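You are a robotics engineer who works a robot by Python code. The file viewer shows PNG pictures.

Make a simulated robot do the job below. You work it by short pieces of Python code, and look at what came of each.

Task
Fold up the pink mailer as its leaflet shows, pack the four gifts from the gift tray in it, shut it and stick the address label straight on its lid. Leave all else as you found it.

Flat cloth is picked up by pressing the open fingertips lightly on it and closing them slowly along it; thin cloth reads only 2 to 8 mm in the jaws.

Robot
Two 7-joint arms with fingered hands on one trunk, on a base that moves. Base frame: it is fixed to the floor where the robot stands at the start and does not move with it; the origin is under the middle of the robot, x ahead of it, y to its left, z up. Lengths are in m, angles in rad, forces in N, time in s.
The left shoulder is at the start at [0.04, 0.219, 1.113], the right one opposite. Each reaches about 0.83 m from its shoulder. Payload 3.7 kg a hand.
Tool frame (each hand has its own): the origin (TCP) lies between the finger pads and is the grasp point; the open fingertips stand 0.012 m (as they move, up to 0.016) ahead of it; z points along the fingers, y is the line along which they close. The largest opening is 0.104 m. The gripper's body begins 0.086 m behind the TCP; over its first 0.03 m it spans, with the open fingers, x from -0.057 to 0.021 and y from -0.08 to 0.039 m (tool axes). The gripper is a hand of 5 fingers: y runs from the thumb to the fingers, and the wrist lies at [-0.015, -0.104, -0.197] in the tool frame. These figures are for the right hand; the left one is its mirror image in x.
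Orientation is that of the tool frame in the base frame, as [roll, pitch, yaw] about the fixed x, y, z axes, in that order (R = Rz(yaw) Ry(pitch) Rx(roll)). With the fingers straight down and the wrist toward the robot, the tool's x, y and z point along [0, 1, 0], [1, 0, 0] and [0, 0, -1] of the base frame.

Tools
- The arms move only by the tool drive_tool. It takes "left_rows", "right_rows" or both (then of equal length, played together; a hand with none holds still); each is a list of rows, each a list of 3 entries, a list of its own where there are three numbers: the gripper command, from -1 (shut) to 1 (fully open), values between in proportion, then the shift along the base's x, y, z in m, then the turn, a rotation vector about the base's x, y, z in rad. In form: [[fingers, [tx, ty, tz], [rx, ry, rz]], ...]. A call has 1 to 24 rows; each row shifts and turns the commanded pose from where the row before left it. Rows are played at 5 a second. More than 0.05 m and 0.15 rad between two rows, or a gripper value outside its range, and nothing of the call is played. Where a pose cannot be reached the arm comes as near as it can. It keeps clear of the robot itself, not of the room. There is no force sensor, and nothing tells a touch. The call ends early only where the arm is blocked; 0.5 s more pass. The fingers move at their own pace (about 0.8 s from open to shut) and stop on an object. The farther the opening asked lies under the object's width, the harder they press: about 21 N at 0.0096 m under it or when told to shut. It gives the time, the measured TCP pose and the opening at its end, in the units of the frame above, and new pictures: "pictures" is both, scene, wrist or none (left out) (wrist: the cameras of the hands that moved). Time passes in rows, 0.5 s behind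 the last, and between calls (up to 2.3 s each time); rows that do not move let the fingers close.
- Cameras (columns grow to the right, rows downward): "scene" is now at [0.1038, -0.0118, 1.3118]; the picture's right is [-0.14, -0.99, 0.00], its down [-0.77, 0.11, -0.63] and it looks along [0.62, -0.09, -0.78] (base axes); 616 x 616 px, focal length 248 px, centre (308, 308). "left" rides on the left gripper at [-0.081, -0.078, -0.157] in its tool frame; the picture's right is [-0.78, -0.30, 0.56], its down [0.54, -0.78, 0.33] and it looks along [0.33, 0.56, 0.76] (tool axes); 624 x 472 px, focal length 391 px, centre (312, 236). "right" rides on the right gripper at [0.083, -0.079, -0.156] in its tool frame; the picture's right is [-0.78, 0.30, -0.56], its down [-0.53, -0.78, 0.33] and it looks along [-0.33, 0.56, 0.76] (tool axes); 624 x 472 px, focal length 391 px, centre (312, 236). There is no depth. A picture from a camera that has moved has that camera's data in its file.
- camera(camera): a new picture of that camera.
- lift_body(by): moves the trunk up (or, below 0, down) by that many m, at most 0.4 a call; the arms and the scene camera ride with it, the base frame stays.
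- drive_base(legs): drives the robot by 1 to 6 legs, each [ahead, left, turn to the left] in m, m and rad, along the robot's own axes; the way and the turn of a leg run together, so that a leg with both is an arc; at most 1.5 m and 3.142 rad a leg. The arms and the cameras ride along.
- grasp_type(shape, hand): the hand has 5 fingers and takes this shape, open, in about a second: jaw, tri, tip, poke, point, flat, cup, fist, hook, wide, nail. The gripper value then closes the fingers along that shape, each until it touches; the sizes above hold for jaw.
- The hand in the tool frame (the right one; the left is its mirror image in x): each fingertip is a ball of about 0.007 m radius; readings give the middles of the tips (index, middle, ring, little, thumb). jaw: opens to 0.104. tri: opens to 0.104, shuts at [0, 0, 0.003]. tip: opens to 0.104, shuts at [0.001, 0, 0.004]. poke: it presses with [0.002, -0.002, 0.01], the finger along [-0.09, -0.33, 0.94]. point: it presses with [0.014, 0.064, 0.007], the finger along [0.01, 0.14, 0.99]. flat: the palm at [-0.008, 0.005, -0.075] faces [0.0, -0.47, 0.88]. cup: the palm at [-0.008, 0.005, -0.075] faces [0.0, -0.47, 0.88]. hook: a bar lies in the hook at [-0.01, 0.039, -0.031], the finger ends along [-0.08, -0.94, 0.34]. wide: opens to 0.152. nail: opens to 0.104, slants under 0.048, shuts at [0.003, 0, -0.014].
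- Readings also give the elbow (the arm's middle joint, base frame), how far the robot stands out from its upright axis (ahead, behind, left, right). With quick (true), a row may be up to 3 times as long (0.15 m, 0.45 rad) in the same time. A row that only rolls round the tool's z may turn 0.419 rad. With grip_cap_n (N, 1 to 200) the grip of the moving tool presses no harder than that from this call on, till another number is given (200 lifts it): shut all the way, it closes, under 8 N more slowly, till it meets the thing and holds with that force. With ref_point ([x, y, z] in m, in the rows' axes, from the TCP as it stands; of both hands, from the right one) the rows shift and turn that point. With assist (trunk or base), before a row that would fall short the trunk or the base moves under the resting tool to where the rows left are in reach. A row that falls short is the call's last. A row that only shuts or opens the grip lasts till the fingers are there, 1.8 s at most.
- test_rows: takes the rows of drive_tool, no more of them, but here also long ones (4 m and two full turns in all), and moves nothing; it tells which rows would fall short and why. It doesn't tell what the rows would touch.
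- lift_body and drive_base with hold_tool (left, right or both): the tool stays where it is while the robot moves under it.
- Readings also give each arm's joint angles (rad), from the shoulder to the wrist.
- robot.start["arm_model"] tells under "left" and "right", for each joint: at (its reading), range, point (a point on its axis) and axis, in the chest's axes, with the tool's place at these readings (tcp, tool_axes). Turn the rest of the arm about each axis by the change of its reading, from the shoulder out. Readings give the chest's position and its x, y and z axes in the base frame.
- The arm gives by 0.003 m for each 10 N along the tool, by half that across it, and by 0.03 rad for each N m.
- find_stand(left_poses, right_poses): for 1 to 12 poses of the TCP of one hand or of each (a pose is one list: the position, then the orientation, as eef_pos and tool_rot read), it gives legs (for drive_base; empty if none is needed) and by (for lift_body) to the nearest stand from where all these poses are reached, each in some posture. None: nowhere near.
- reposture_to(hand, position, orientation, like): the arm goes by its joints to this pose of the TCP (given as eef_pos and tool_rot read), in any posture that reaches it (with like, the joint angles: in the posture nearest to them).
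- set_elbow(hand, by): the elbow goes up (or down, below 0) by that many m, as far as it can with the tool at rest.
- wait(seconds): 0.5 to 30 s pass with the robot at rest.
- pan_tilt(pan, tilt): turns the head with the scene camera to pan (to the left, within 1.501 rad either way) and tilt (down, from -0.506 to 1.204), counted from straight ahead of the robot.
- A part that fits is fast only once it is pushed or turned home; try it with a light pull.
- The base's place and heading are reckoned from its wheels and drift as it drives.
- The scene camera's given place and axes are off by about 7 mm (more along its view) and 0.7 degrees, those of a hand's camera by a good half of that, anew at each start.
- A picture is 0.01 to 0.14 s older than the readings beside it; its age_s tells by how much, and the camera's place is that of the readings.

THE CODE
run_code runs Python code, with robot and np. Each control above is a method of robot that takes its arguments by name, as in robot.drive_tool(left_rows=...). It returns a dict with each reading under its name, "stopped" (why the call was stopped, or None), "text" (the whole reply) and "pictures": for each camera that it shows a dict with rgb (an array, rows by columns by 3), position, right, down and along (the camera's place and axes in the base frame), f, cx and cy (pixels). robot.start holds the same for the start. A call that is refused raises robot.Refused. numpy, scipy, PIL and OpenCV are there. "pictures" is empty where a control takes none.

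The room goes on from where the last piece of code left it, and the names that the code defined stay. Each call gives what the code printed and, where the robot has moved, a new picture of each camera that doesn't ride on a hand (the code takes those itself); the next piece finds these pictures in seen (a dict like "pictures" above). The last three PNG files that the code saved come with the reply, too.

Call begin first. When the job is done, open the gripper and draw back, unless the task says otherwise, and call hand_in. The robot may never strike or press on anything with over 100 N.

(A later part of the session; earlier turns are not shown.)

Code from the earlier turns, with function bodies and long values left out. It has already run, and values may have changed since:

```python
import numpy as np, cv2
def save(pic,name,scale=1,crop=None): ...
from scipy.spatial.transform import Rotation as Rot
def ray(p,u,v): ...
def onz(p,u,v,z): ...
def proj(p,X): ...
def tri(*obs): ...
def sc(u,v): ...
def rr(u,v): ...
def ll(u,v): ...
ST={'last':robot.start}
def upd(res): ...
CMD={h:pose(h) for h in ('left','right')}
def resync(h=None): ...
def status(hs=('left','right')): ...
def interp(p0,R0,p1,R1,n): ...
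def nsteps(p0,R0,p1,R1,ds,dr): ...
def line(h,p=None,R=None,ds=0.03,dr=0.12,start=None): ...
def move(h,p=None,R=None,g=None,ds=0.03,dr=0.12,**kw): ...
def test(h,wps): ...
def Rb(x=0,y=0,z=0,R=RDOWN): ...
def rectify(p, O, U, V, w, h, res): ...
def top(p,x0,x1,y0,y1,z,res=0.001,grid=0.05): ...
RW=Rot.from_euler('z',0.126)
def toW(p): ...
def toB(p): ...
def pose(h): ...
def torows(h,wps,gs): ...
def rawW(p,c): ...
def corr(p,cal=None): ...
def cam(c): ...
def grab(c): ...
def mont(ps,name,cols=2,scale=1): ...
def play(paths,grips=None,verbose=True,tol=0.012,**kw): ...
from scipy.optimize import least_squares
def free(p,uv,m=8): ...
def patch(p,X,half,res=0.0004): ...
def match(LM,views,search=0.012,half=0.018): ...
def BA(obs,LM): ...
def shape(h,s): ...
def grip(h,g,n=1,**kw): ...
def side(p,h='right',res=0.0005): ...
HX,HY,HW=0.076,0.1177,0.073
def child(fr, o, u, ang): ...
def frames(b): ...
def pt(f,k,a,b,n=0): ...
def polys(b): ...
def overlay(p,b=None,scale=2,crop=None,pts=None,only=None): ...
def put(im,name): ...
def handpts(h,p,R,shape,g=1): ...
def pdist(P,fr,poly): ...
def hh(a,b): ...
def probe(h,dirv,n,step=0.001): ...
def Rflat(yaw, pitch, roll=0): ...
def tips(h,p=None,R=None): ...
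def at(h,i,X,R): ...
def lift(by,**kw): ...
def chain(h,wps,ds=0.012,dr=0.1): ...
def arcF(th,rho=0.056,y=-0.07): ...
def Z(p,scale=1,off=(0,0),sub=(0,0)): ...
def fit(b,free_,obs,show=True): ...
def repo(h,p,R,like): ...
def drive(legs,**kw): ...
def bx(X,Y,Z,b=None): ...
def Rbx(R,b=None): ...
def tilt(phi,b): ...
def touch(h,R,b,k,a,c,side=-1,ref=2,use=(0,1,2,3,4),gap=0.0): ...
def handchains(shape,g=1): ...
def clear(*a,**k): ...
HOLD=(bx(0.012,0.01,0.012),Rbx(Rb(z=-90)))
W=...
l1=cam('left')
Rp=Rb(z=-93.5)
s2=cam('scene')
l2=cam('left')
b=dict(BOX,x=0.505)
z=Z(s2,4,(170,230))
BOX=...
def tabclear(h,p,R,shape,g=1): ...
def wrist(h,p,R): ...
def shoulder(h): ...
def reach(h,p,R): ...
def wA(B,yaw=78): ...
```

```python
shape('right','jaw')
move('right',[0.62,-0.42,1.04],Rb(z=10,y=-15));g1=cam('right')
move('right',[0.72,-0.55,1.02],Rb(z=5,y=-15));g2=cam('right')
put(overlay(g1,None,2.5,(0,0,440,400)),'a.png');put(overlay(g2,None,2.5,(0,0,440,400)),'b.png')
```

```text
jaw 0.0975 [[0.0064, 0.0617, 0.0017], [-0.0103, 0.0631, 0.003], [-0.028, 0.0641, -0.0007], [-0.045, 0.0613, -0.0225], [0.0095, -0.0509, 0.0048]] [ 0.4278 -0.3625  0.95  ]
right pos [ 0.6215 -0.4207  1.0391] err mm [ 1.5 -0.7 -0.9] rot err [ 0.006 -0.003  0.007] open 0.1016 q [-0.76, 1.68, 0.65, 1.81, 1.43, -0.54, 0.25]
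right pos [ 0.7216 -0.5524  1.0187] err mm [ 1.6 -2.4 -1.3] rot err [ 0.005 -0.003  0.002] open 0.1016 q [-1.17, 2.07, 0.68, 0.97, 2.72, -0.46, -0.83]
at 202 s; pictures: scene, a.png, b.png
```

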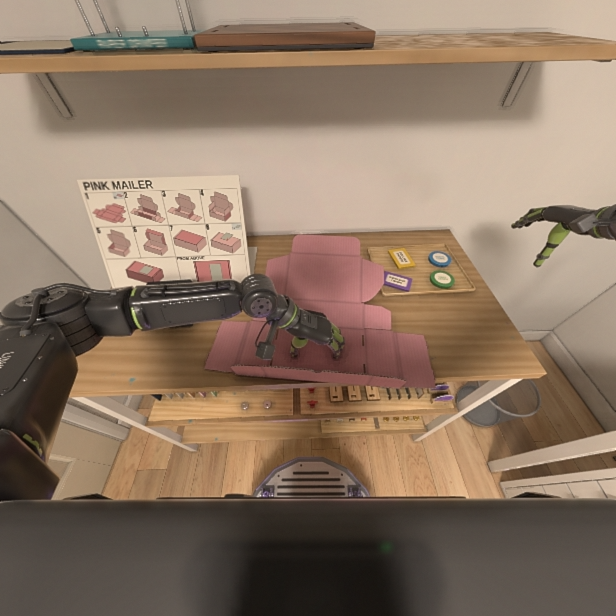

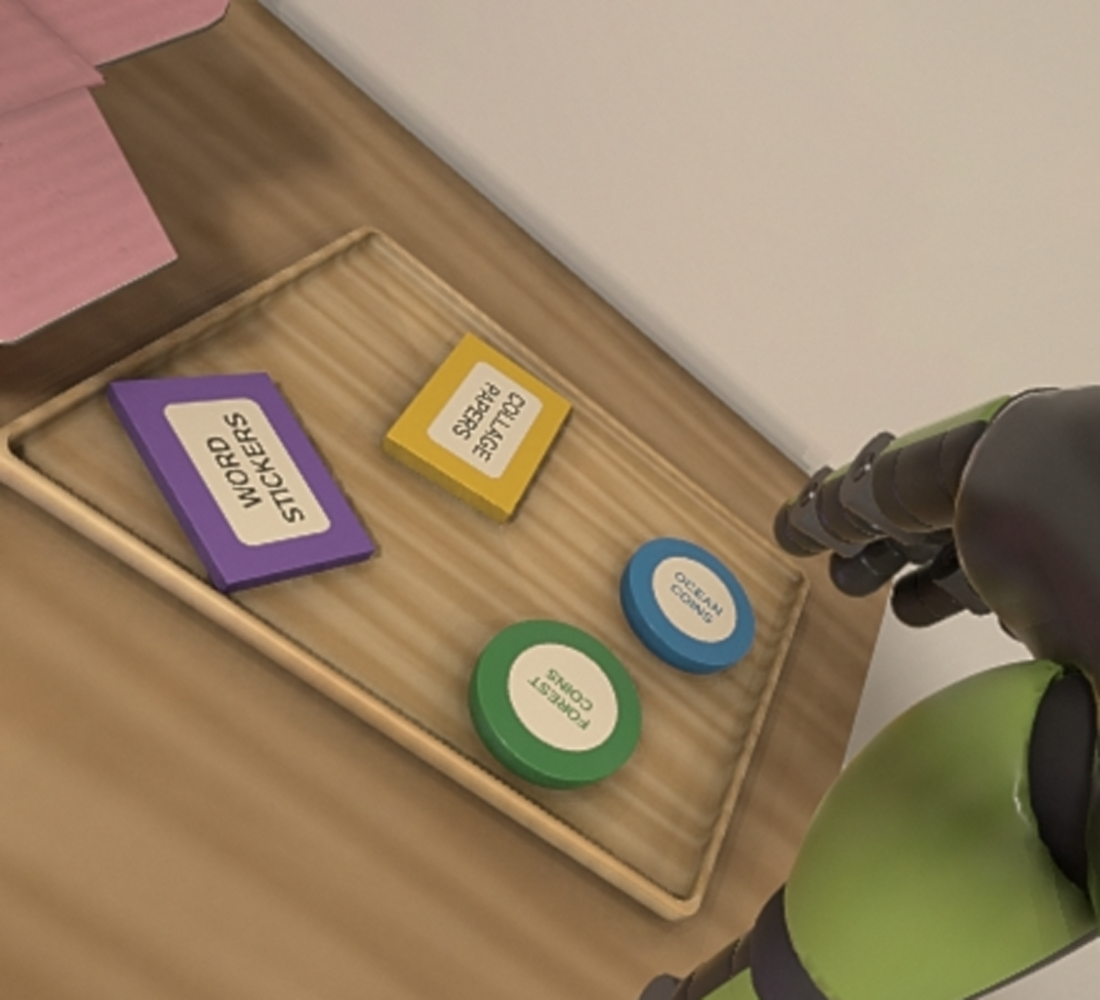

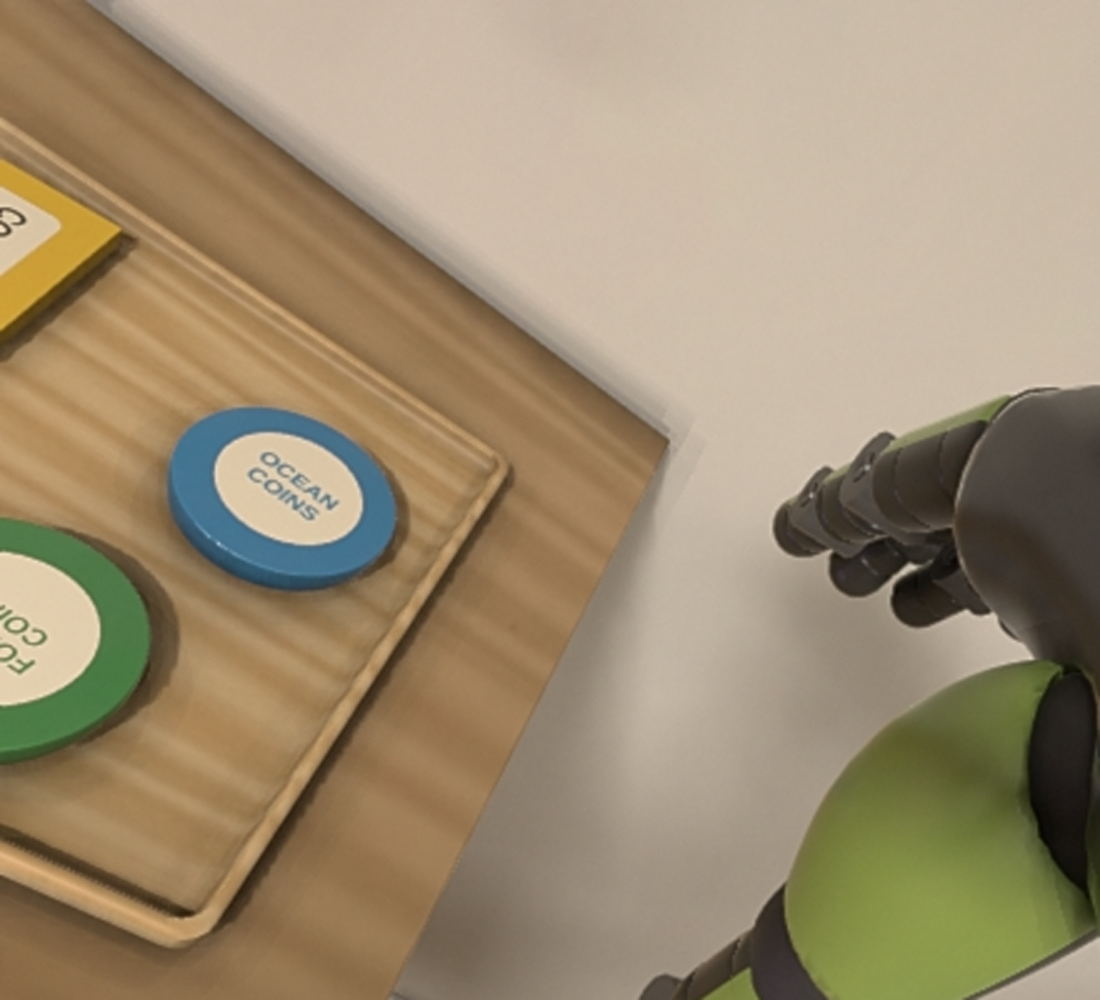

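```python
def P_(p,scale=1,off=(0,0),sub=(0,0)): return lambda u,v:(p,off[0]+(u-sub[0]+.5)/scale-.5,off[1]+(v-sub[1]+.5)/scale-.5)
a=P_(g1,2.5);b_=P_(g2,2.5);s_=P_(s2,4,(170,230))
def T(*o):
    X,r=tri(*o);print(np.round(X,4),[x.tolist() for x in r]);return X
T(a(694,599),b_(288,488),s_(1080,112));T(a(572,404),b_(122,231));T(a(690,908),b_(190,932));T(a(803,580),b_(503,465))
T(a(563,697),s_(1088,190));T(a(247,472),s_(909,202));T(a(486,420),s_(927,107))
print(toW(ST['last']['right_elbow']),ST['last']['stands out'])
put(top(g1,0.64,0.96,-0.54,-0.18,0.878,0.0004,0.02),'a.png')
```

```text
[ 0.835  -0.4271  0.8768] [[0.0, -0.1], [0.8, -1.6], [0.1, 0.5]]
[ 0.8915 -0.3254  0.8728] [[-0.3, 0.8], [0.3, -1.2]]
[ 0.7031 -0.4885  0.8714] [[0.1, 1.0], [-0.0, -1.4]]
[ 0.9167 -0.4748  0.8678] [[0.0, -0.0], [-0.0, 0.0]]
[ 0.7441 -0.4035  0.8764] [[1.2, -2.2], [0.1, 0.7]]
[ 0.737  -0.2669  0.873 ] [[0.8, -1.2], [0.1, 0.4]]
[ 0.844  -0.3049  0.8741] [[1.5, -1.7], [-0.0, 0.8]]
[ 0.30610267 -0.49196703  1.2652    ] [0.688, 0.303, 0.426, 0.638]
at 202 s; pictures: a.png
```

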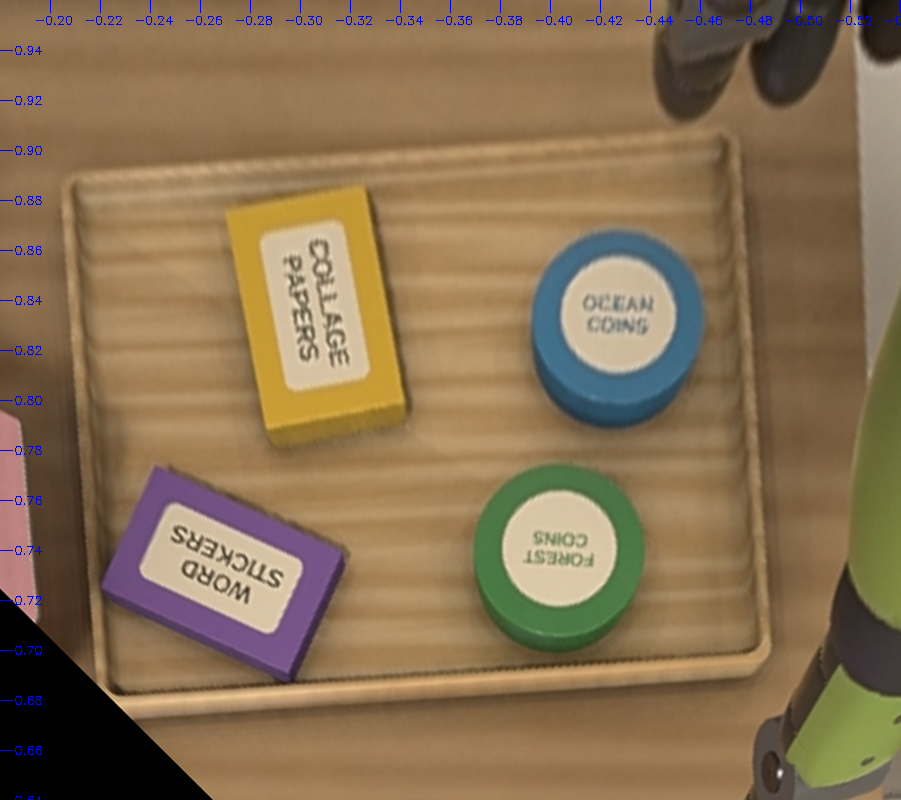

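```python
AM=robot.start['arm_model']
def chestT():
    r=ST['last'];A=np.array(r['chest axes']).T;u_,_,vt=np.linalg.svd(A)
    return toW(r['chest position']),RW.inv().as_matrix()@(u_@vt)
def rotm(a,t):
    K=np.array([[0,-a[2],a[1]],[a[2],0,-a[0]],[-a[1],a[0],0]]);return np.eye(3)+np.sin(t)*K+(1-np.cos(t))*K@K
def fk(h,q,ch=None):
    m=AM[h];o,M=ch or chestT();pts=[];axs=[]
    for i in range(7):
        a=np.array(m['axis'][i]);a=a/np.linalg.norm(a);p=np.array(m['point'][i])
        pts.append(o+M@p);axs.append(M@a);Ri=rotm(a,q[i]-m['at'][i]);o=o+M@(p-Ri@p);M=M@Ri
    return o+M@np.array(m['tcp']),M@np.array(m['tool_axes']).T,np.array(pts),np.array(axs)
def ik(h,p,R,q0,ch=None,qn=None,wn=0.004):
    ch=ch or chestT();lo,hi=np.array(AM[h]['range']).T;Rm=R.as_matrix();qn=np.array(q0 if qn is None else qn,float)
    def f(q):
        P,M,_,_=fk(h,q,ch);return np.concatenate([P-p,0.2*Rot.from_matrix(M@Rm.T).as_rotvec(),wn*(q-qn)])
    s=least_squares(f,np.clip(q0,lo+.03,hi-.03),bounds=(lo+.02,hi-.02),max_nfev=40)
    return s.x,float(np.linalg.norm(f(s.x)[:6]))
def Q(h): return np.array(ST['last'][h+'_joint angles'])
print(fk('right',Q('right'))[0],pose('right')[0],fk('left',Q('left'))[0],pose('left')[0])
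FLAT=[[0.0124,0.0974,-0.0244],[-0.0108,0.106,-0.0189],[-0.0327,0.0972,-0.0243],[-0.0555,0.0729,-0.0326],[0.0414,0.0567,-0.0463]]
move('right',[0.56,-0.38,1.0],Rflat(50,15))
shape('right','flat');grip('right',1)
def wA(B,yaw=80,back=0):
    b=dict(BOX,B=B);R=Rbx(Rflat(yaw,np.interp(B,[20,75],[10,10]),-np.interp(B,[14,75],[8,55])))
    p,R=touch('right',R,b,'lid',np.interp(B,[20,75],[0.092,0.075]),-0.118,ref=1,use=(0,1,2,3),gap=0.006)
    return p-back*R.apply([0,.85,.527]),R
pre=[wA(19,back=0.10),wA(17,back=0.06),wA(15,back=0.0)]
W=pre+[wA(B) for B in range(20,81,10)]
for w,B in zip(W,[20]*3+list(range(20,81,10))):
    q,e=ik('right',*w,[0.6,0.8,-0.8,1.2,1,-0.5,0]);print(B,np.round(w[0],3),clear('right',*w,'flat',1,dict(BOX,B=B),0.02),tabclear('right',*w,'flat'),reach('right',*w),np.round(q,2),round(e,4))
test('right',W)
```

```text
[ 0.71903082 -0.55189349  1.02045514] [ 0.72160707 -0.55236094  1.0187    ] [ 0.48776214 -0.01265687  0.87559934] [ 0.49126723 -0.01374498  0.8745    ]
right pos [ 0.5629 -0.3812  0.9997] err mm [ 2.9 -1.2 -0.3] rot err [ 0.    -0.002  0.002] open 0.1016 q [-0.89, 1.66, 0.66, 1.66, 2.5, -0.75, -1.22]
flat 0.0002 [[0.0107, 0.09, -0.0181], [-0.0097, 0.1008, -0.0139], [-0.0327, 0.0935, -0.0189], [-0.0532, 0.0735, -0.0321], [0.0475, 0.0531, -0.0452]] [ 0.5631 -0.3814  0.9994]
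grip 1 0.0002 [[0.0107, 0.0931, -0.0201], [-0.0113, 0.1055, -0.0189], [-0.0327, 0.0979, -0.0241], [-0.0548, 0.0744, -0.0361], [0.0383, 0.0575, -0.0467]]
20 [ 0.685 -0.345  0.862] {} 45.0 0.604 [ 0.93  0.59 -0.36  0.47  1.68 -1.51 -1.96] 0.001
20 [ 0.695 -0.307  0.849] {'DR': 3.5} 33.4 0.602 [ 0.91  0.53 -0.38  0.5   1.67 -1.45 -1.9 ] 0.0009
20 [ 0.709 -0.249  0.833] {'DR': 0.2} 18.3 0.602 [ 0.91  0.43 -0.41  0.5   1.65 -1.36 -1.85] 0.0009
20 [ 0.711 -0.25   0.847] {'lid': 10.4, 'DR': -9.3} 29.9 0.591 [ 0.86  0.48 -0.42  0.65  1.68 -1.33 -1.82] 0.0006
30 [ 0.708 -0.251  0.874] {'lid': 10.8, 'DR': -9.5} 49.2 0.566 [ 0.77  0.56 -0.43  0.9   1.71 -1.26 -1.79] 0.0004
40 [ 0.702 -0.252  0.898] {'lid': 11.6, 'DR': -8.8} 65.6 0.541 [ 0.7   0.63 -0.42  1.1   1.73 -1.19 -1.8 ] 0.0004
50 [ 0.692 -0.252  0.921] {'lid': 12.5, 'DR': -8.5} 79.4 0.514 [ 0.62  0.7  -0.39  1.28  1.75 -1.13 -1.83] 0.0004
60 [ 0.679 -0.251  0.941] {'lid': 13.2, 'DR': -8.9} 84.4 0.487 [ 0.53  0.75 -0.34  1.43  1.75 -1.06 -1.88] 0.0004
70 [ 0.664 -0.25   0.958] {'lid': 13.9, 'DR': -9.0} 85.1 0.46 [ 1.37  1.14 -1.77  1.57 -0.22  0.5   0.51] 0.0004
80 [ 0.645 -0.249  0.969] {'lid': 15.7, 'DR': -9.3} 88.5 0.436 [ 1.31  1.22 -1.69  1.68 -0.28  0.46  0.49] 0.0005
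right hand would fall short: row 1, 2, 3, 4, 5, 6, 7, 8, 9, 10 (row 1: joint 1, 5 at its end (1 is at the shoulder); short by 0.143 m and 0.401 rad; another posture of the arm reaches the last pose; with assist the robot looks for a place from which the rows are in reach)
right fingertips at the last pose, as now bent (base frame): [[0.731, -0.41, 0.985], [0.741, -0.396, 1.003], [0.753, -0.404, 1.023], [0.764, -0.428, 1.044], [0.706, -0.455, 0.972]]
at 206 s; pictures: scene
```

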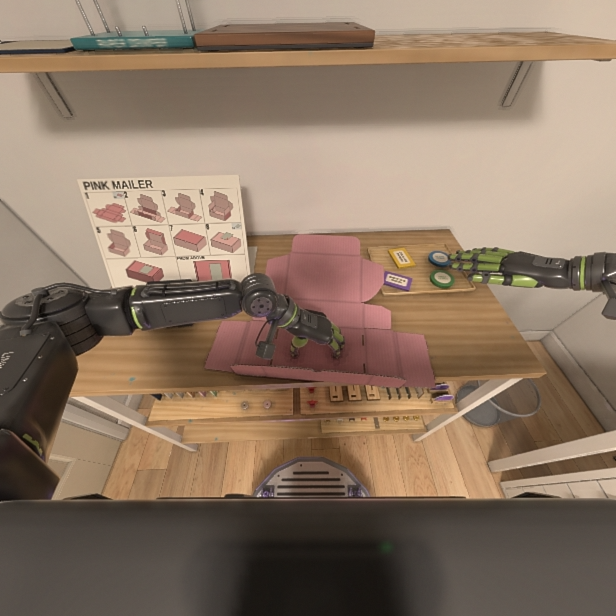

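```python
move('left',CMD['left'][0]+[0,0,0.015],ds=0.008)
lift(-0.06,hold_tool='both')
w0=(W[0][0]+[-0.04,-0.02,0.08],W[0][1])
q,e=ik('right',*w0,[0.9,0.7,-0.7,1.1,1.5,-1.2,-1.6]);print(q,e,fk('right',q)[2][3])
try: repo('right',*w0,q)
except robot.Refused as ex: print('refused',ex)
test('right',W)
```

```text
left pos [ 0.4912 -0.011   0.8861] err mm [ 0.2  1.  -0.9] rot err [ 0.002 -0.002  0.002] open 0.0836 q [1.25, 0.55, -1.61, 1.83, 1.47, -0.83, -0.36]
chest [ 0.104 -0.002  1.156] [-0.392, 0.079] None
[ 0.87287104  0.89991603 -0.4458919   1.03732358  1.93855402 -1.52485142
 -1.53832716] 4.641863253838094e-05 [ 0.3104347  -0.46262398  1.03842824]
right pos [ 0.6454 -0.3649  0.9413] err mm [ 0.4  0.1 -0.5] rot err [-0.004  0.003 -0.001] open 0.0002 q [0.84, 0.9, -0.4, 1.07, 1.92, -1.53, -1.52]
every row is in reach
right fingertips at the last pose, as now bent (base frame): [[0.73, -0.41, 0.986], [0.741, -0.395, 1.005], [0.752, -0.403, 1.024], [0.763, -0.427, 1.045], [0.705, -0.454, 0.972]]
at 212 s; pictures: scene
```

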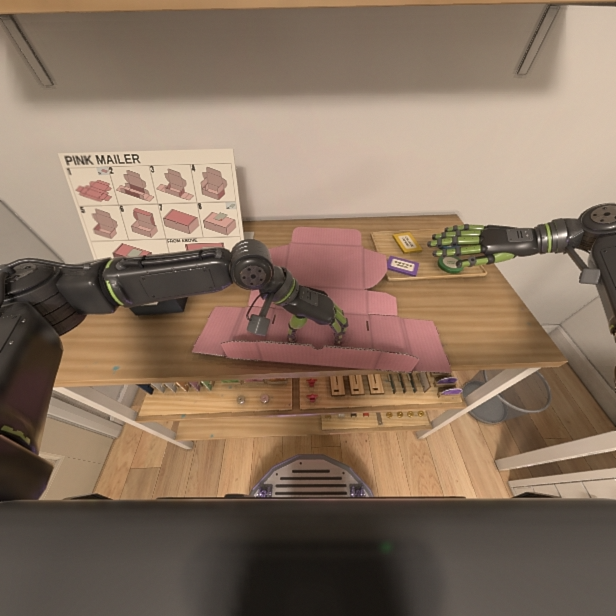

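```python
HOLD=(bx(-0.005,-0.02,0.012),Rbx(Rb(z=-88)))
move('left',HOLD[0]+[0,0,0.012],HOLD[1]);move('left',HOLD[0]+[0,0,-0.008],ds=0.005)
play({'right':chain('right',W[:2],0.02)});r1=cam('right')
play({'right':chain('right',W[2:3],0.012)})
mont([overlay(r1,BOX,1),overlay(cam('right'),BOX,1),overlay(cam('scene'),BOX,2,(200,200,510,400))],'a.png')
```

```text
left pos [ 0.497  -0.043   0.8869] err mm [-1.1 -1.  -0.1] rot err [-0.003  0.003 -0.003] open 0.0836 q [1.36, 0.46, -1.54, 1.8, 1.59, -0.93, -0.36]
left pos [ 0.4963 -0.044   0.8733] err mm [-1.8 -2.   6.3] rot err [-0.012 -0.001 -0.003] open 0.0828 q [1.33, 0.45, -1.55, 1.78, 1.57, -0.91, -0.38]
right pos [ 0.6942 -0.3069  0.8475] err mm [-0.4 -0.3 -1.4] rot err [-0.003 -0.001  0.002] open 0.0002 q [0.9, 0.66, -0.51, 0.77, 1.82, -1.42, -1.7]
right pos [ 0.7097 -0.248   0.8338] err mm [0.4 1.  1.3] rot err [ 0.001  0.005 -0.002] open 0.0002 q [0.9, 0.56, -0.54, 0.78, 1.77, -1.34, -1.62]
at 217 s; pictures: scene, a.png
```

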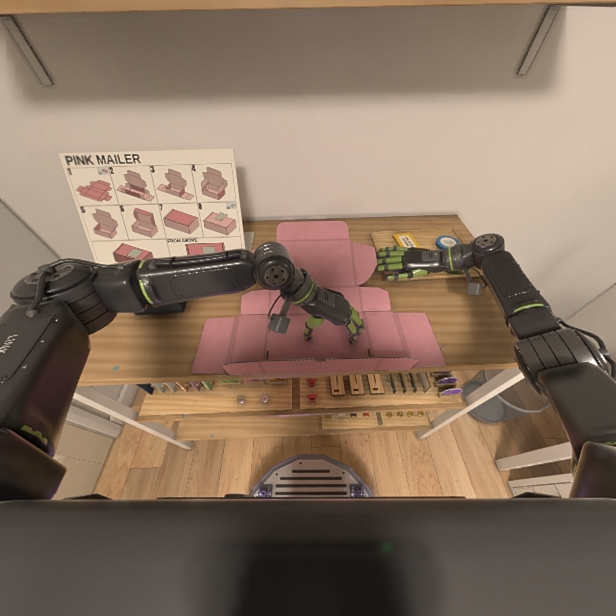

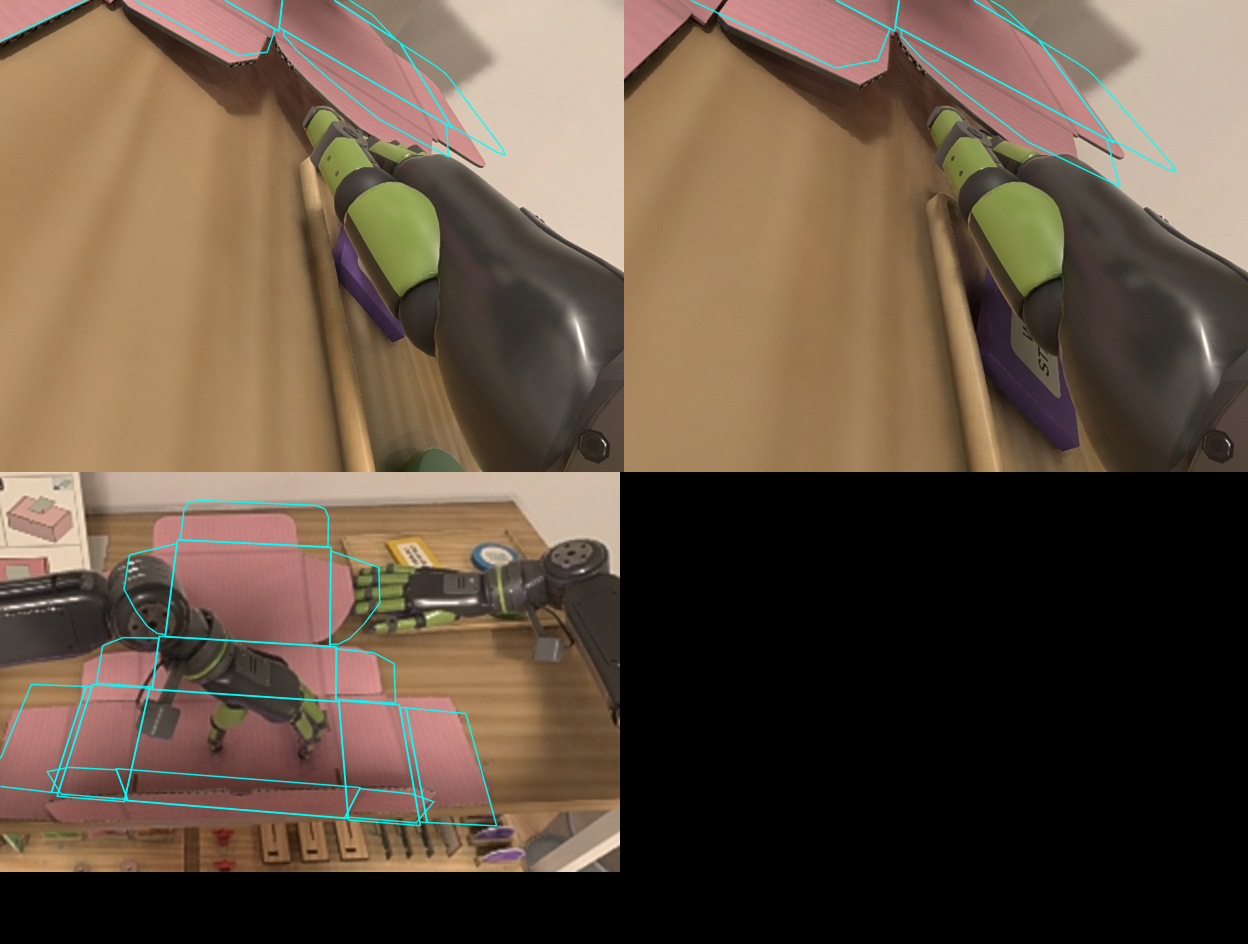

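```python
s2=cam('scene');l2=cam('left')
put(overlay(s2,None,4,(170,210,470,400)),'a.png');put(overlay(l2,None,1),'b.png')
```

```text
at 217 s; pictures: a.png, b.png
```

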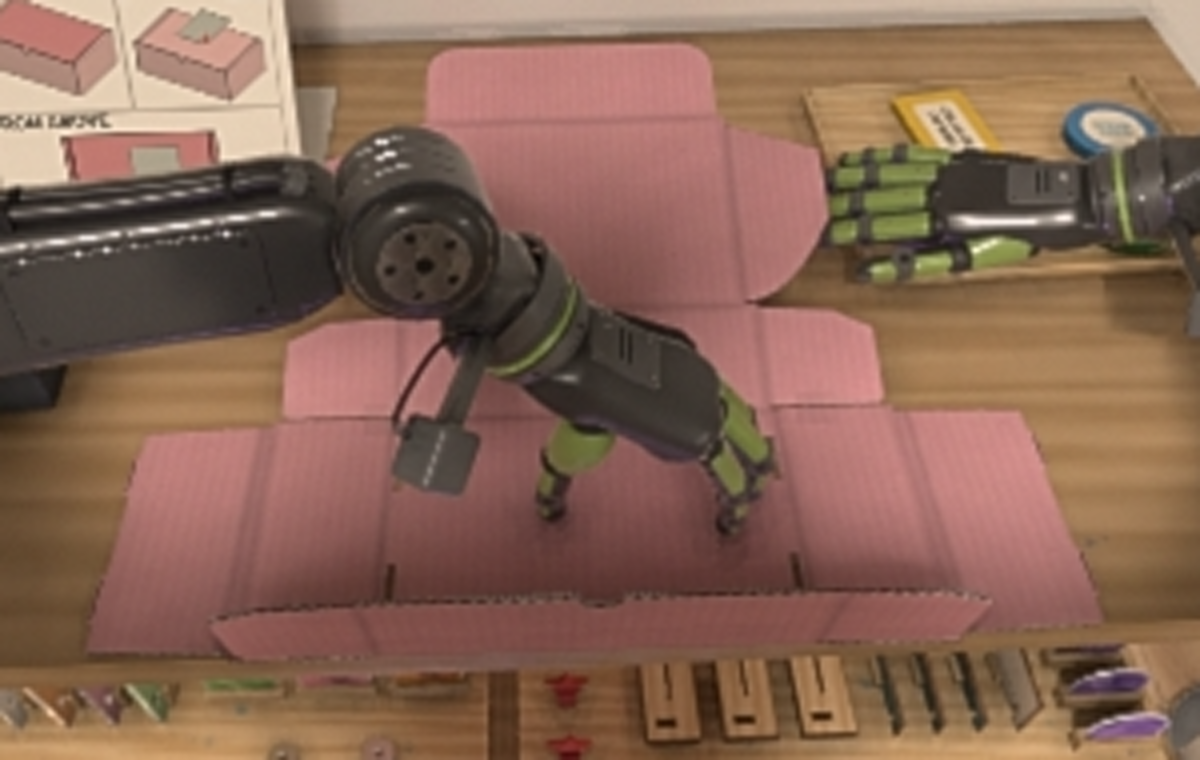

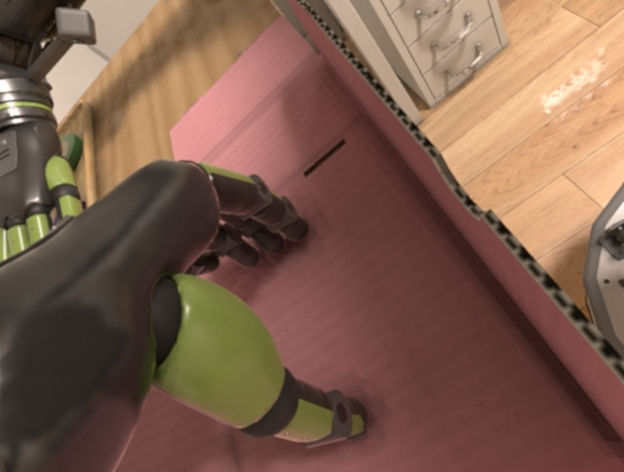

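```python
z=Z(s2,4,(170,210));zl=Z(l2)
BOX=fit(dict(BOX,yaw=1),['x','y','yaw','F','B'],[z('IL',.07,.071,86,653),z('IL',.07,-.071,148,436),z('IR',.07,.071,1020,411),z('IR',.07,-.071,1103,622),zl('base',-.04,-.1113,325,157),zl('IR',.07,.071,170,131),z('F',HW,0,598,594),z('lid',.148,-.106,724,120),z('DR',.064,.120,818,150),z('tuck',.068,0,570,44)])
mont([overlay(s2,BOX,2,(170,210,470,400)),overlay(l2,BOX,1),overlay(cam('right'),BOX,1)],'a.png')
```

```text
{'x': 0.4952, 'y': -0.0161, 'yaw': 1.3, 'F': 86.7, 'B': 16.6} res [2.2 1.5 1.2 2.3 0.9 2.2 0.  0.4 0.3 0.4]
at 217 s; pictures: a.png
```

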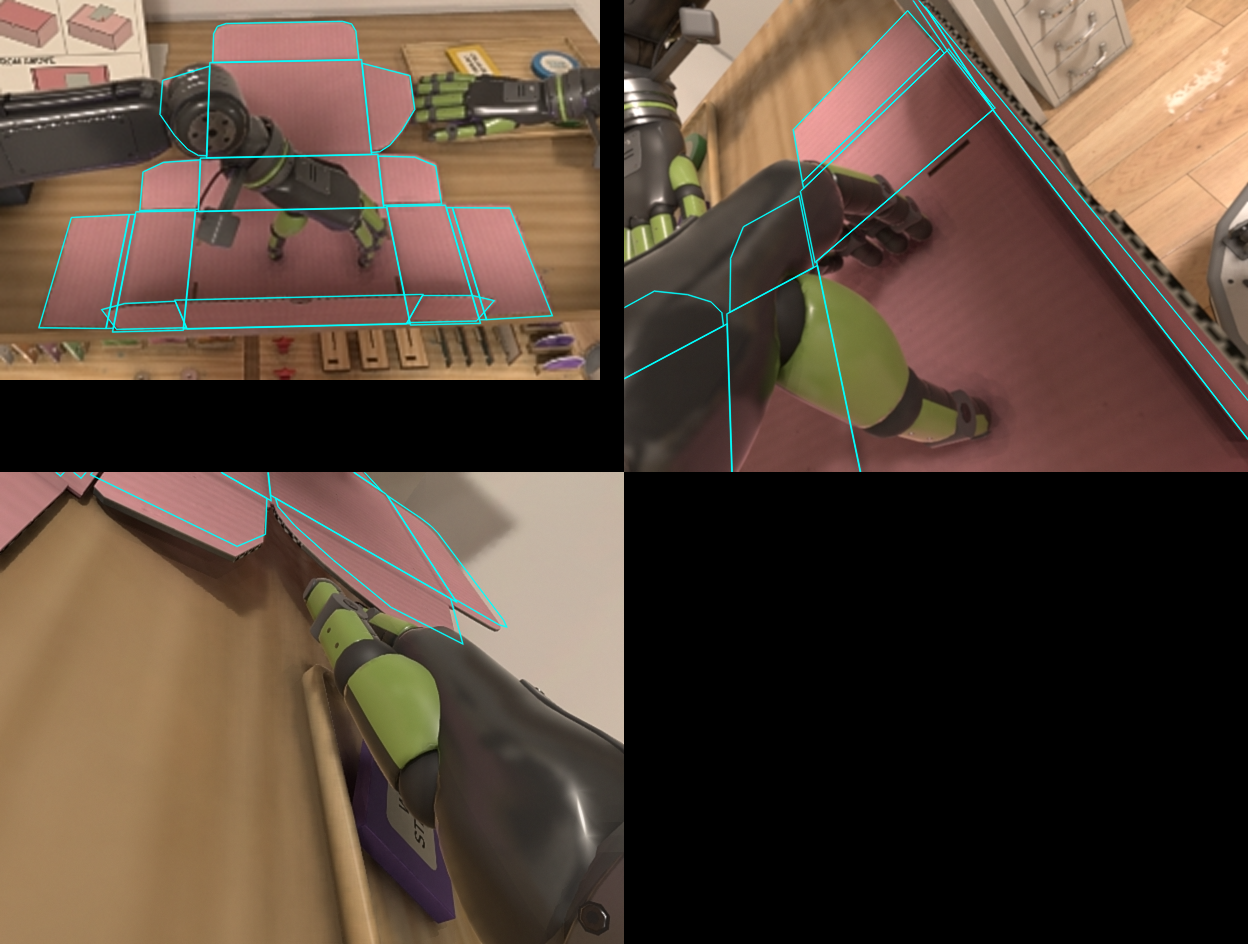

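```python
W=[wA(B,yaw=76) for B in [17]+list(range(22,83,6))]
test('right',W)
play({'right':chain('right',W[:6],0.01)});status(('left',));s1=cam('scene');r1=cam('right')
play({'right':chain('right',W[6:],0.01)});status(('left',));s2=cam('scene');r2=cam('right')
mont([overlay(s1,dict(BOX,B=42),2,(170,150,480,390)),overlay(r1,dict(BOX,B=42),1),overlay(s2,dict(BOX,B=72),2,(170,150,480,390)),overlay(r2,dict(BOX,B=72),1)],'a.png')
```

```text
every row is in reach
right fingertips at the last pose, as now bent (base frame): [[0.729, -0.388, 0.991], [0.744, -0.376, 1.006], [0.751, -0.381, 1.029], [0.763, -0.405, 1.05], [0.705, -0.434, 0.977]]
right pos [ 0.7064 -0.2231  0.9126] err mm [ 0.4 -0.9 -0.3] rot err [ 0.002  0.003 -0.002] open 0.0002 q [0.78, 0.69, -0.48, 1.29, 1.75, -1.18, -1.67]
left pos [ 0.498  -0.0454  0.8744] err mm [-0.1 -3.4  7.4] rot err [-0.014 -0.005 -0.002] open 0.0846 q [1.33, 0.45, -1.55, 1.79, 1.56, -0.9, -0.37]
right pos [ 0.65   -0.2255  0.9738] err mm [-0.1  0.7  0.1] rot err [-0.005 -0.004 -0.002] open 0.0959 q [0.52, 0.88, -0.29, 1.75, 1.76, -1.0, -1.8]
left pos [ 0.4983 -0.0455  0.8741] err mm [ 0.2 -3.5  7.1] rot err [-0.018 -0.008 -0.004] open 0.0814 q [1.33, 0.46, -1.55, 1.79, 1.56, -0.9, -0.38]
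at 224 s; pictures: scene, a.png
```

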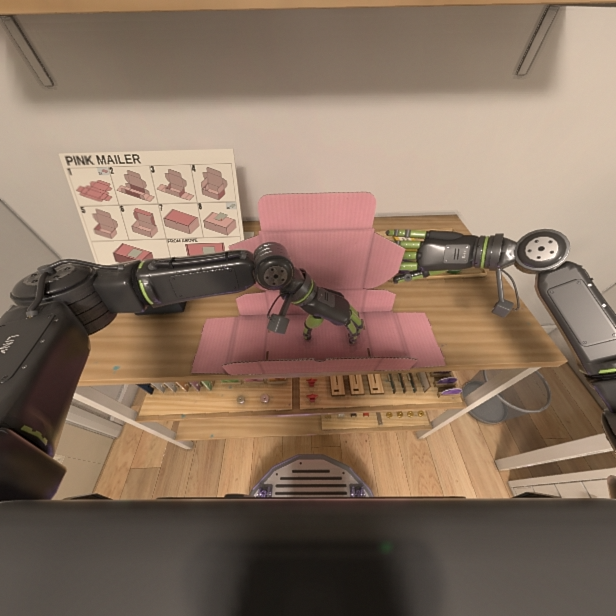

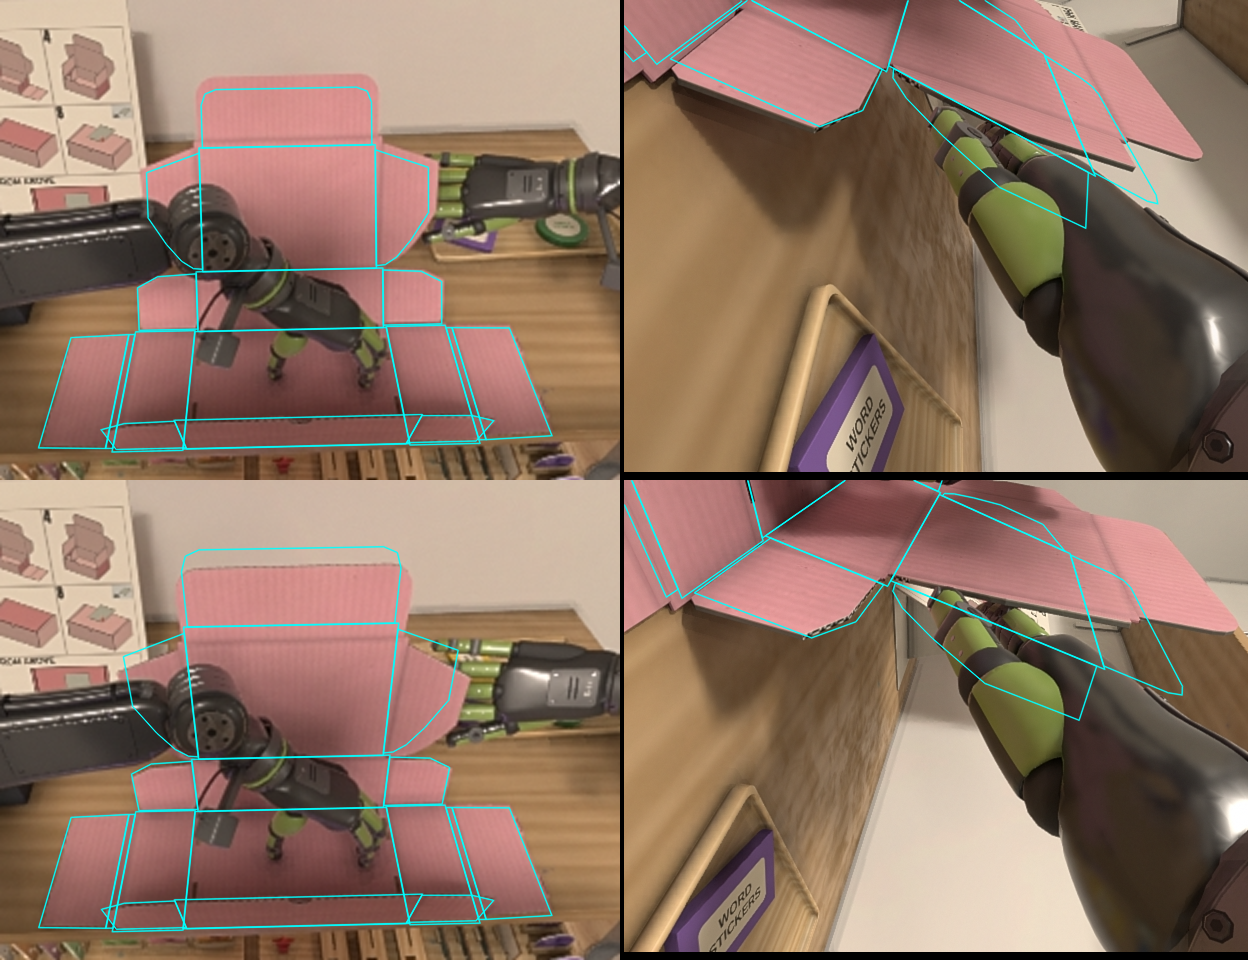

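```python
play({'right':chain('right',W[::-1][:8]+[wA(36,76,back=0.09)],0.015)})
s2=cam('scene');r2=cam('right')
mont([overlay(s2,dict(BOX,B=40),2,(170,150,480,390)),overlay(r2,dict(BOX,B=40),1)],'a.png')
TIPS={'flat':FLAT,'point':[[0.014,0.0661,-0.0016],[-0.0098,-0.0074,-0.0549],[-0.0265,-0.0109,-0.0586],[-0.0367,-0.0109,-0.0603],[0.0189,0.0339,-0.0279]]}
def place(h,R,X,tip): 
    t=np.array(tip)*([-1,1,1] if h=='left' else 1);return (np.array(X)-R.apply(t),R)
import itertools
for shp,ti,rolls in(('flat',4,range(-50,31,10)),('point',0,range(-20,61,10))):
  for B in (40,60,90,125):
    b=dict(BOX,B=B);f=frames(b);best=[]
    for yaw,pit,rol in itertools.product((85,92,100),(12,20,30),rolls):
        w=place('right',Rbx(Rflat(yaw,pit,rol)),pt(f,'B',0.064,-0.075,-0.009),TIPS[shp][ti])
        c=clear('right',*w,shp,1,b,0.02);tc=tabclear('right',*w,shp)
        if c.get('B',0)>-0.7 and min([v for k,v in c.items() if k!='B']+[20])>2 and tc>8 and reach('right',*w)<0.595: best.append((yaw,pit,rol))
    print(shp,B,best[:30])
```

```text
right pos [ 0.6969 -0.3059  0.9016] err mm [-1.2  0.9  1.8] rot err [ 0.002 -0.004  0.   ] open 0.0 q [0.84, 0.74, -0.44, 1.03, 1.84, -1.37, -1.78]
flat 40 []
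flat 60 [(92, 12, -10), (92, 12, 0), (92, 12, 10), (100, 12, -30), (100, 12, -20), (100, 12, -10), (100, 12, 0), (100, 20, -20), (100, 20, -10), (100, 20, 0), (100, 20, 10)]
flat 90 [(85, 12, -40), (85, 12, -30), (85, 12, -20), (85, 20, -40), (85, 20, -30), (92, 12, -50), (92, 12, -40), (92, 12, -30), (92, 12, -20), (92, 12, -10), (92, 12, 0), (92, 12, 10), (92, 20, -50), (92, 20, -40), (92, 20, -30), (92, 20, -20), (92, 20, -10), (92, 20, 0), (92, 20, 10), (92, 30, -50), (92, 30, -40), (92, 30, -30), (92, 30, -20), (92, 30, -10), (92, 30, 0), (100, 12, -50), (100, 12, -40), (100, 12, -30), (100, 12, -20), (100, 12, -10)]
flat 125 [(85, 12, -50), (85, 12, -40), (85, 12, -30), (85, 12, -20), (85, 20, -50), (85, 20, -40), (85, 20, -30), (85, 20, -20), (85, 20, -10), (85, 20, 0), (85, 30, -50), (85, 30, -40), (85, 30, -30), (85, 30, -20), (85, 30, -10), (85, 30, 0), (85, 30, 10), (92, 12, -50), (92, 12, -40), (92, 12, -30), (92, 12, -20), (92, 12, -10), (92, 12, 0), (92, 20, -50), (92, 20, -40), (92, 20, -30), (92, 20, -20), (92, 20, -10), (92, 20, 0), (92, 20, 10)]
point 40 []
point 60 []
point 90 []
point 125 [(85, 30, -20), (85, 30, -10), (85, 30, 0), (85, 30, 10), (85, 30, 20), (85, 30, 30), (85, 30, 40), (85, 30, 50), (85, 30, 60), (92, 20, -20), (92, 20, -10), (92, 20, 0), (92, 20, 10), (92, 20, 20), (92, 20, 30), (92, 20, 40), (92, 20, 50), (92, 20, 60), (92, 30, -20), (92, 30, -10), (92, 30, 0), (92, 30, 10), (92, 30, 20), (92, 30, 30), (92, 30, 40), (92, 30, 50), (92, 30, 60), (100, 12, -20), (100, 12, -10), (100, 12, 0)]
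at 227 s; pictures: scene, a.png
```

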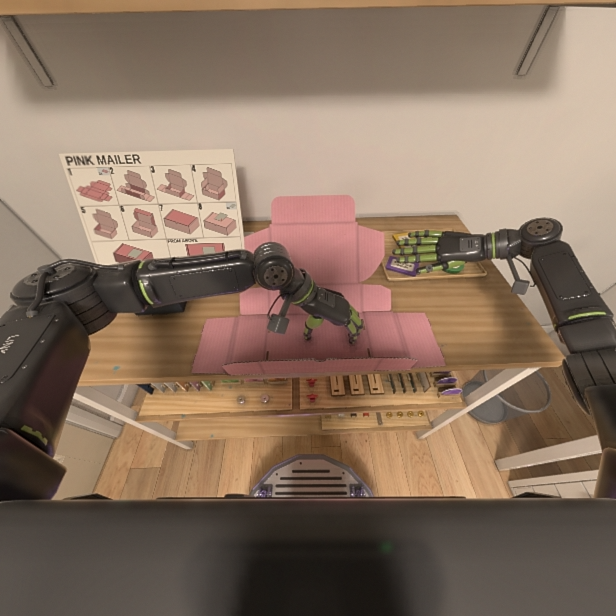

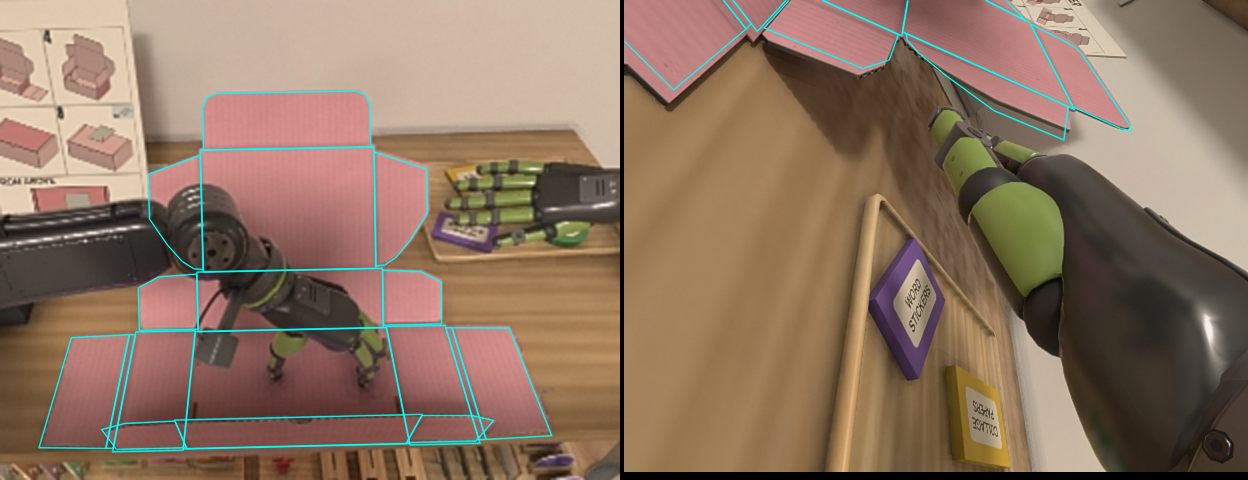

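```python
BOX.update(B=39,DR=8)
def wB(B,dY=0):
    f=frames(dict(BOX,B=B));R=Rbx(Rflat(np.interp(B,[40,125],[94,92]),np.interp(B,[30,60,125],[9,12,14]),np.interp(B,[30,60,125],[-3,-10,-30])))
    return place('right',R,pt(f,'B',np.interp(B,[30,70],[0.076,0.066]),-0.070+dY,-0.009),FLAT[4])
def holdroll(r,press=0.008):
    p,R=HOLD;c=p+R.apply([-0.003,0,0.004]);ax=R.apply([0,1,0]);Rr=Rot.from_rotvec(np.radians(r)*ax)
    return (c+Rr.apply(p-c)-[0,0,press],Rr*R)
for r_ in (0,35): print(r_,np.round(wrist('left',*holdroll(r_)),3),reach('left',*holdroll(r_)),clear('left',*holdroll(r_,0),'jaw',.6,dict(BOX,B=90 if r_==0 else 125),0.02))
pre=[wB(24,-0.17),wB(24,-0.08),wB(24)]
for w in pre: print(np.round(w[0],3),clear('right',*w,'flat',1,BOX,0.02),tabclear('right',*w,'flat'),reach('right',*w))
for B in (40,55,70,90,110,128):
    w=wB(B);print(B,np.round(w[0],3),clear('right',*w,'flat',1,dict(BOX,B=B),0.02),tabclear('right',*w,'flat'),reach('right',*w))
test('right',pre+[wB(B) for B in (40,55,70,90,110,128)]);test('left',[holdroll(35)])
```

```text
0 [0.519 0.061 1.064] 0.418 {'base': 1.0, 'lid': 8.7, 'tuck': 10.1, 'DL': 16.5}
35 [0.4   0.067 1.038] 0.321 {'base': -0.7, 'F': 9.9, 'B': 7.1, 'lid': -7.7, 'tuck': -8.6, 'DL': 8.1, 'DR': 17.1}
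[ 0.698 -0.282  0.823] {} 12.2 0.653
[ 0.696 -0.192  0.823] {'BR': 19.2} 12.2 0.624
[ 0.694 -0.112  0.823] {'B': 19.0, 'lid': 19.0} 12.2 0.609
40 [ 0.686 -0.113  0.843] {'B': -0.3, 'lid': -0.4, 'BR': 7.7, 'DR': 0.5} 31.5 0.59
55 [ 0.675 -0.114  0.859] {'B': -0.2, 'lid': 0.1, 'BR': 6.6, 'DR': 4.6} 44.5 0.566
70 [ 0.662 -0.115  0.87 ] {'B': -0.1, 'lid': 2.0, 'BR': 7.0, 'DR': 6.6} 52.2 0.542
90 [ 0.646 -0.114  0.884] {'B': 0.1, 'lid': 2.2, 'BR': 8.4, 'DR': 8.3} 60.0 0.509
110 [ 0.628 -0.114  0.89 ] {'B': 0.3, 'lid': 2.4, 'BR': 9.4, 'DR': 10.0} 60.0 0.478
128 [ 0.611 -0.114  0.888] {'B': 0.5, 'lid': 2.6, 'BR': 9.7, 'DR': 11.3} 53.2 0.454
right hand would fall short: row 1, 2, 3 (row 1: the arm is stretched; short by 0.031 m and 0.157 rad; another posture of the arm reaches the last pose; with assist the robot looks for a place from which the rows are in reach)
right fingertips at the last pose, as now bent (base frame): [[0.674, -0.289, 0.922], [0.689, -0.272, 0.931], [0.706, -0.274, 0.948], [0.73, -0.293, 0.963], [0.655, -0.339, 0.922]]
every row is in reach
left fingertips at the last pose, as now bent (base frame): [[0.607, -0.352, 0.861], [0.621, -0.351, 0.871], [0.632, -0.351, 0.883], [0.636, -0.352, 0.905], [0.604, -0.255, 0.865]]
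at 227 s; pictures: scene
```

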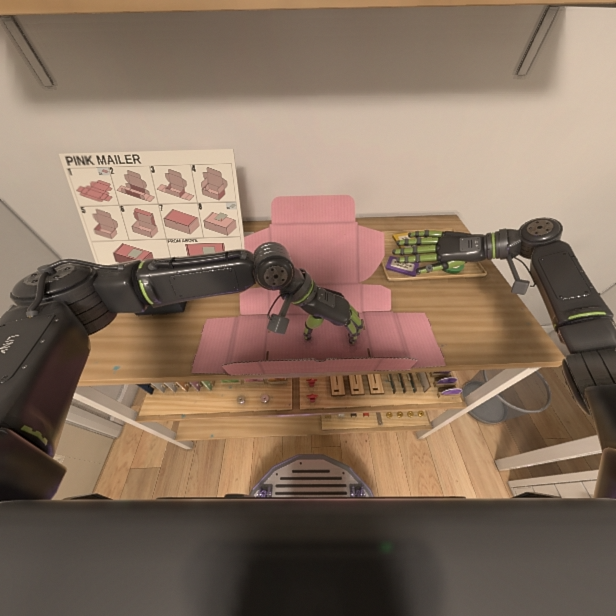

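```python
def wBp(B,dY,yaw,dX=0,pit=9):
    f=frames(dict(BOX,B=B));return place('right',Rbx(Rflat(yaw,pit,-6)),pt(f,'B',0.078,-0.070+dY,-0.009)+[dX,0,0],FLAT[4])
pre=[wBp(36,-0.19,74,0.01,12),wBp(32,-0.13,78,0.012),wBp(30,-0.06,86,0.006),wBp(32,0,91)]
ch=chain('right',pre+[wB(40)],0.015)
for w in ch[::2]: print(np.round(w[0],3),clear('right',*w,'flat',1,BOX,0.012),tabclear('right',*w,'flat'),reach('right',*w))
r_=test('right',pre+[wB(B) for B in (40,55,70,90)])
```

```text
[ 0.697 -0.31   0.886] {} 61.2 0.564
[ 0.694 -0.317  0.858] {} 41.5 0.585
[ 0.694 -0.307  0.842] {} 29.2 0.594
[ 0.697 -0.281  0.839] {} 27.2 0.593
[ 0.7   -0.255  0.837] {} 23.9 0.593
[ 0.7   -0.229  0.836] {} 23.1 0.592
[ 0.699 -0.204  0.835] {} 22.2 0.592
[ 0.699 -0.178  0.834] {} 21.4 0.594
[ 0.697 -0.153  0.835] {} 22.4 0.592
[ 0.695 -0.127  0.836] {'B': 10.9, 'lid': 10.3, 'DR': 10.6} 23.4 0.591
[ 0.686 -0.113  0.843] {'B': -1.5, 'lid': -1.7, 'BR': 6.8, 'DR': -1.5} 31.5 0.59
every row is in reach
right fingertips at the last pose, as now bent (base frame): [[0.717, -0.283, 0.926], [0.734, -0.267, 0.931], [0.754, -0.269, 0.945], [0.78, -0.288, 0.956], [0.698, -0.333, 0.93]]
at 227 s; pictures: scene
```

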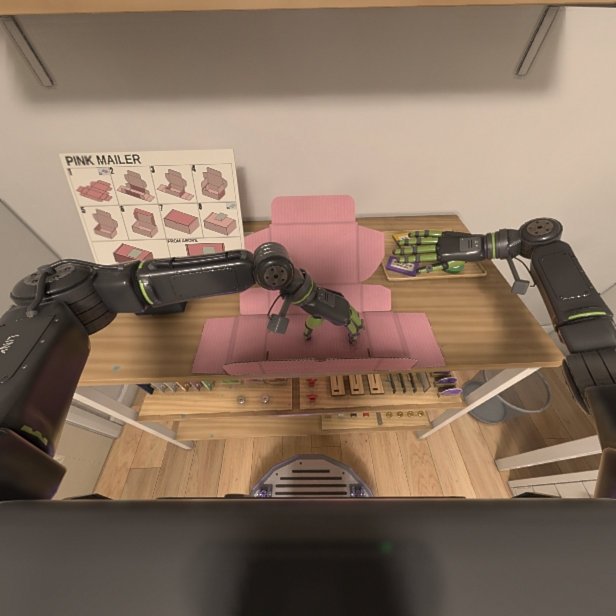

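```python
play({'right':ch});r1=cam('right')
play({'right':chain('right',[wB(B) for B in range(46,89,6)],0.006)});status(('left',));print(ST['last']['right_fingertips'])
s2=cam('scene');r2=cam('right');l2=cam('left');b=dict(BOX,B=88)
mont([overlay(r1,dict(BOX,B=40),1),overlay(r2,b,1),overlay(s2,b,2,(170,160,480,395)),overlay(l2,b,1)],'a.png')
```

```text
right pos [ 0.6852 -0.1107  0.845 ] err mm [-0.3  2.4  1.6] rot err [-0.006 -0.003  0.002] open 0.096 q [1.02, 0.33, -0.65, 0.71, 1.73, -1.49, -1.64]
right pos [ 0.6475 -0.1137  0.8839] err mm [-0.2  0.7  1. ] rot err [-0.004  0.004 -0.004] open 0.096 q [0.84, 0.54, -0.63, 1.31, 1.71, -1.34, -1.49]
left pos [ 0.4991 -0.0459  0.8736] err mm [ 0.9 -3.9  6.6] rot err [-0.014 -0.006 -0.003] open 0.0832 q [1.33, 0.45, -1.55, 1.79, 1.56, -0.91, -0.37]
[[0.0111, 0.0965, -0.0242], [-0.0111, 0.1029, -0.0153], [-0.0327, 0.0979, -0.0241], [-0.0548, 0.0744, -0.0361], [0.0414, 0.0561, -0.0471]]
at 236 s; pictures: scene, a.png
```

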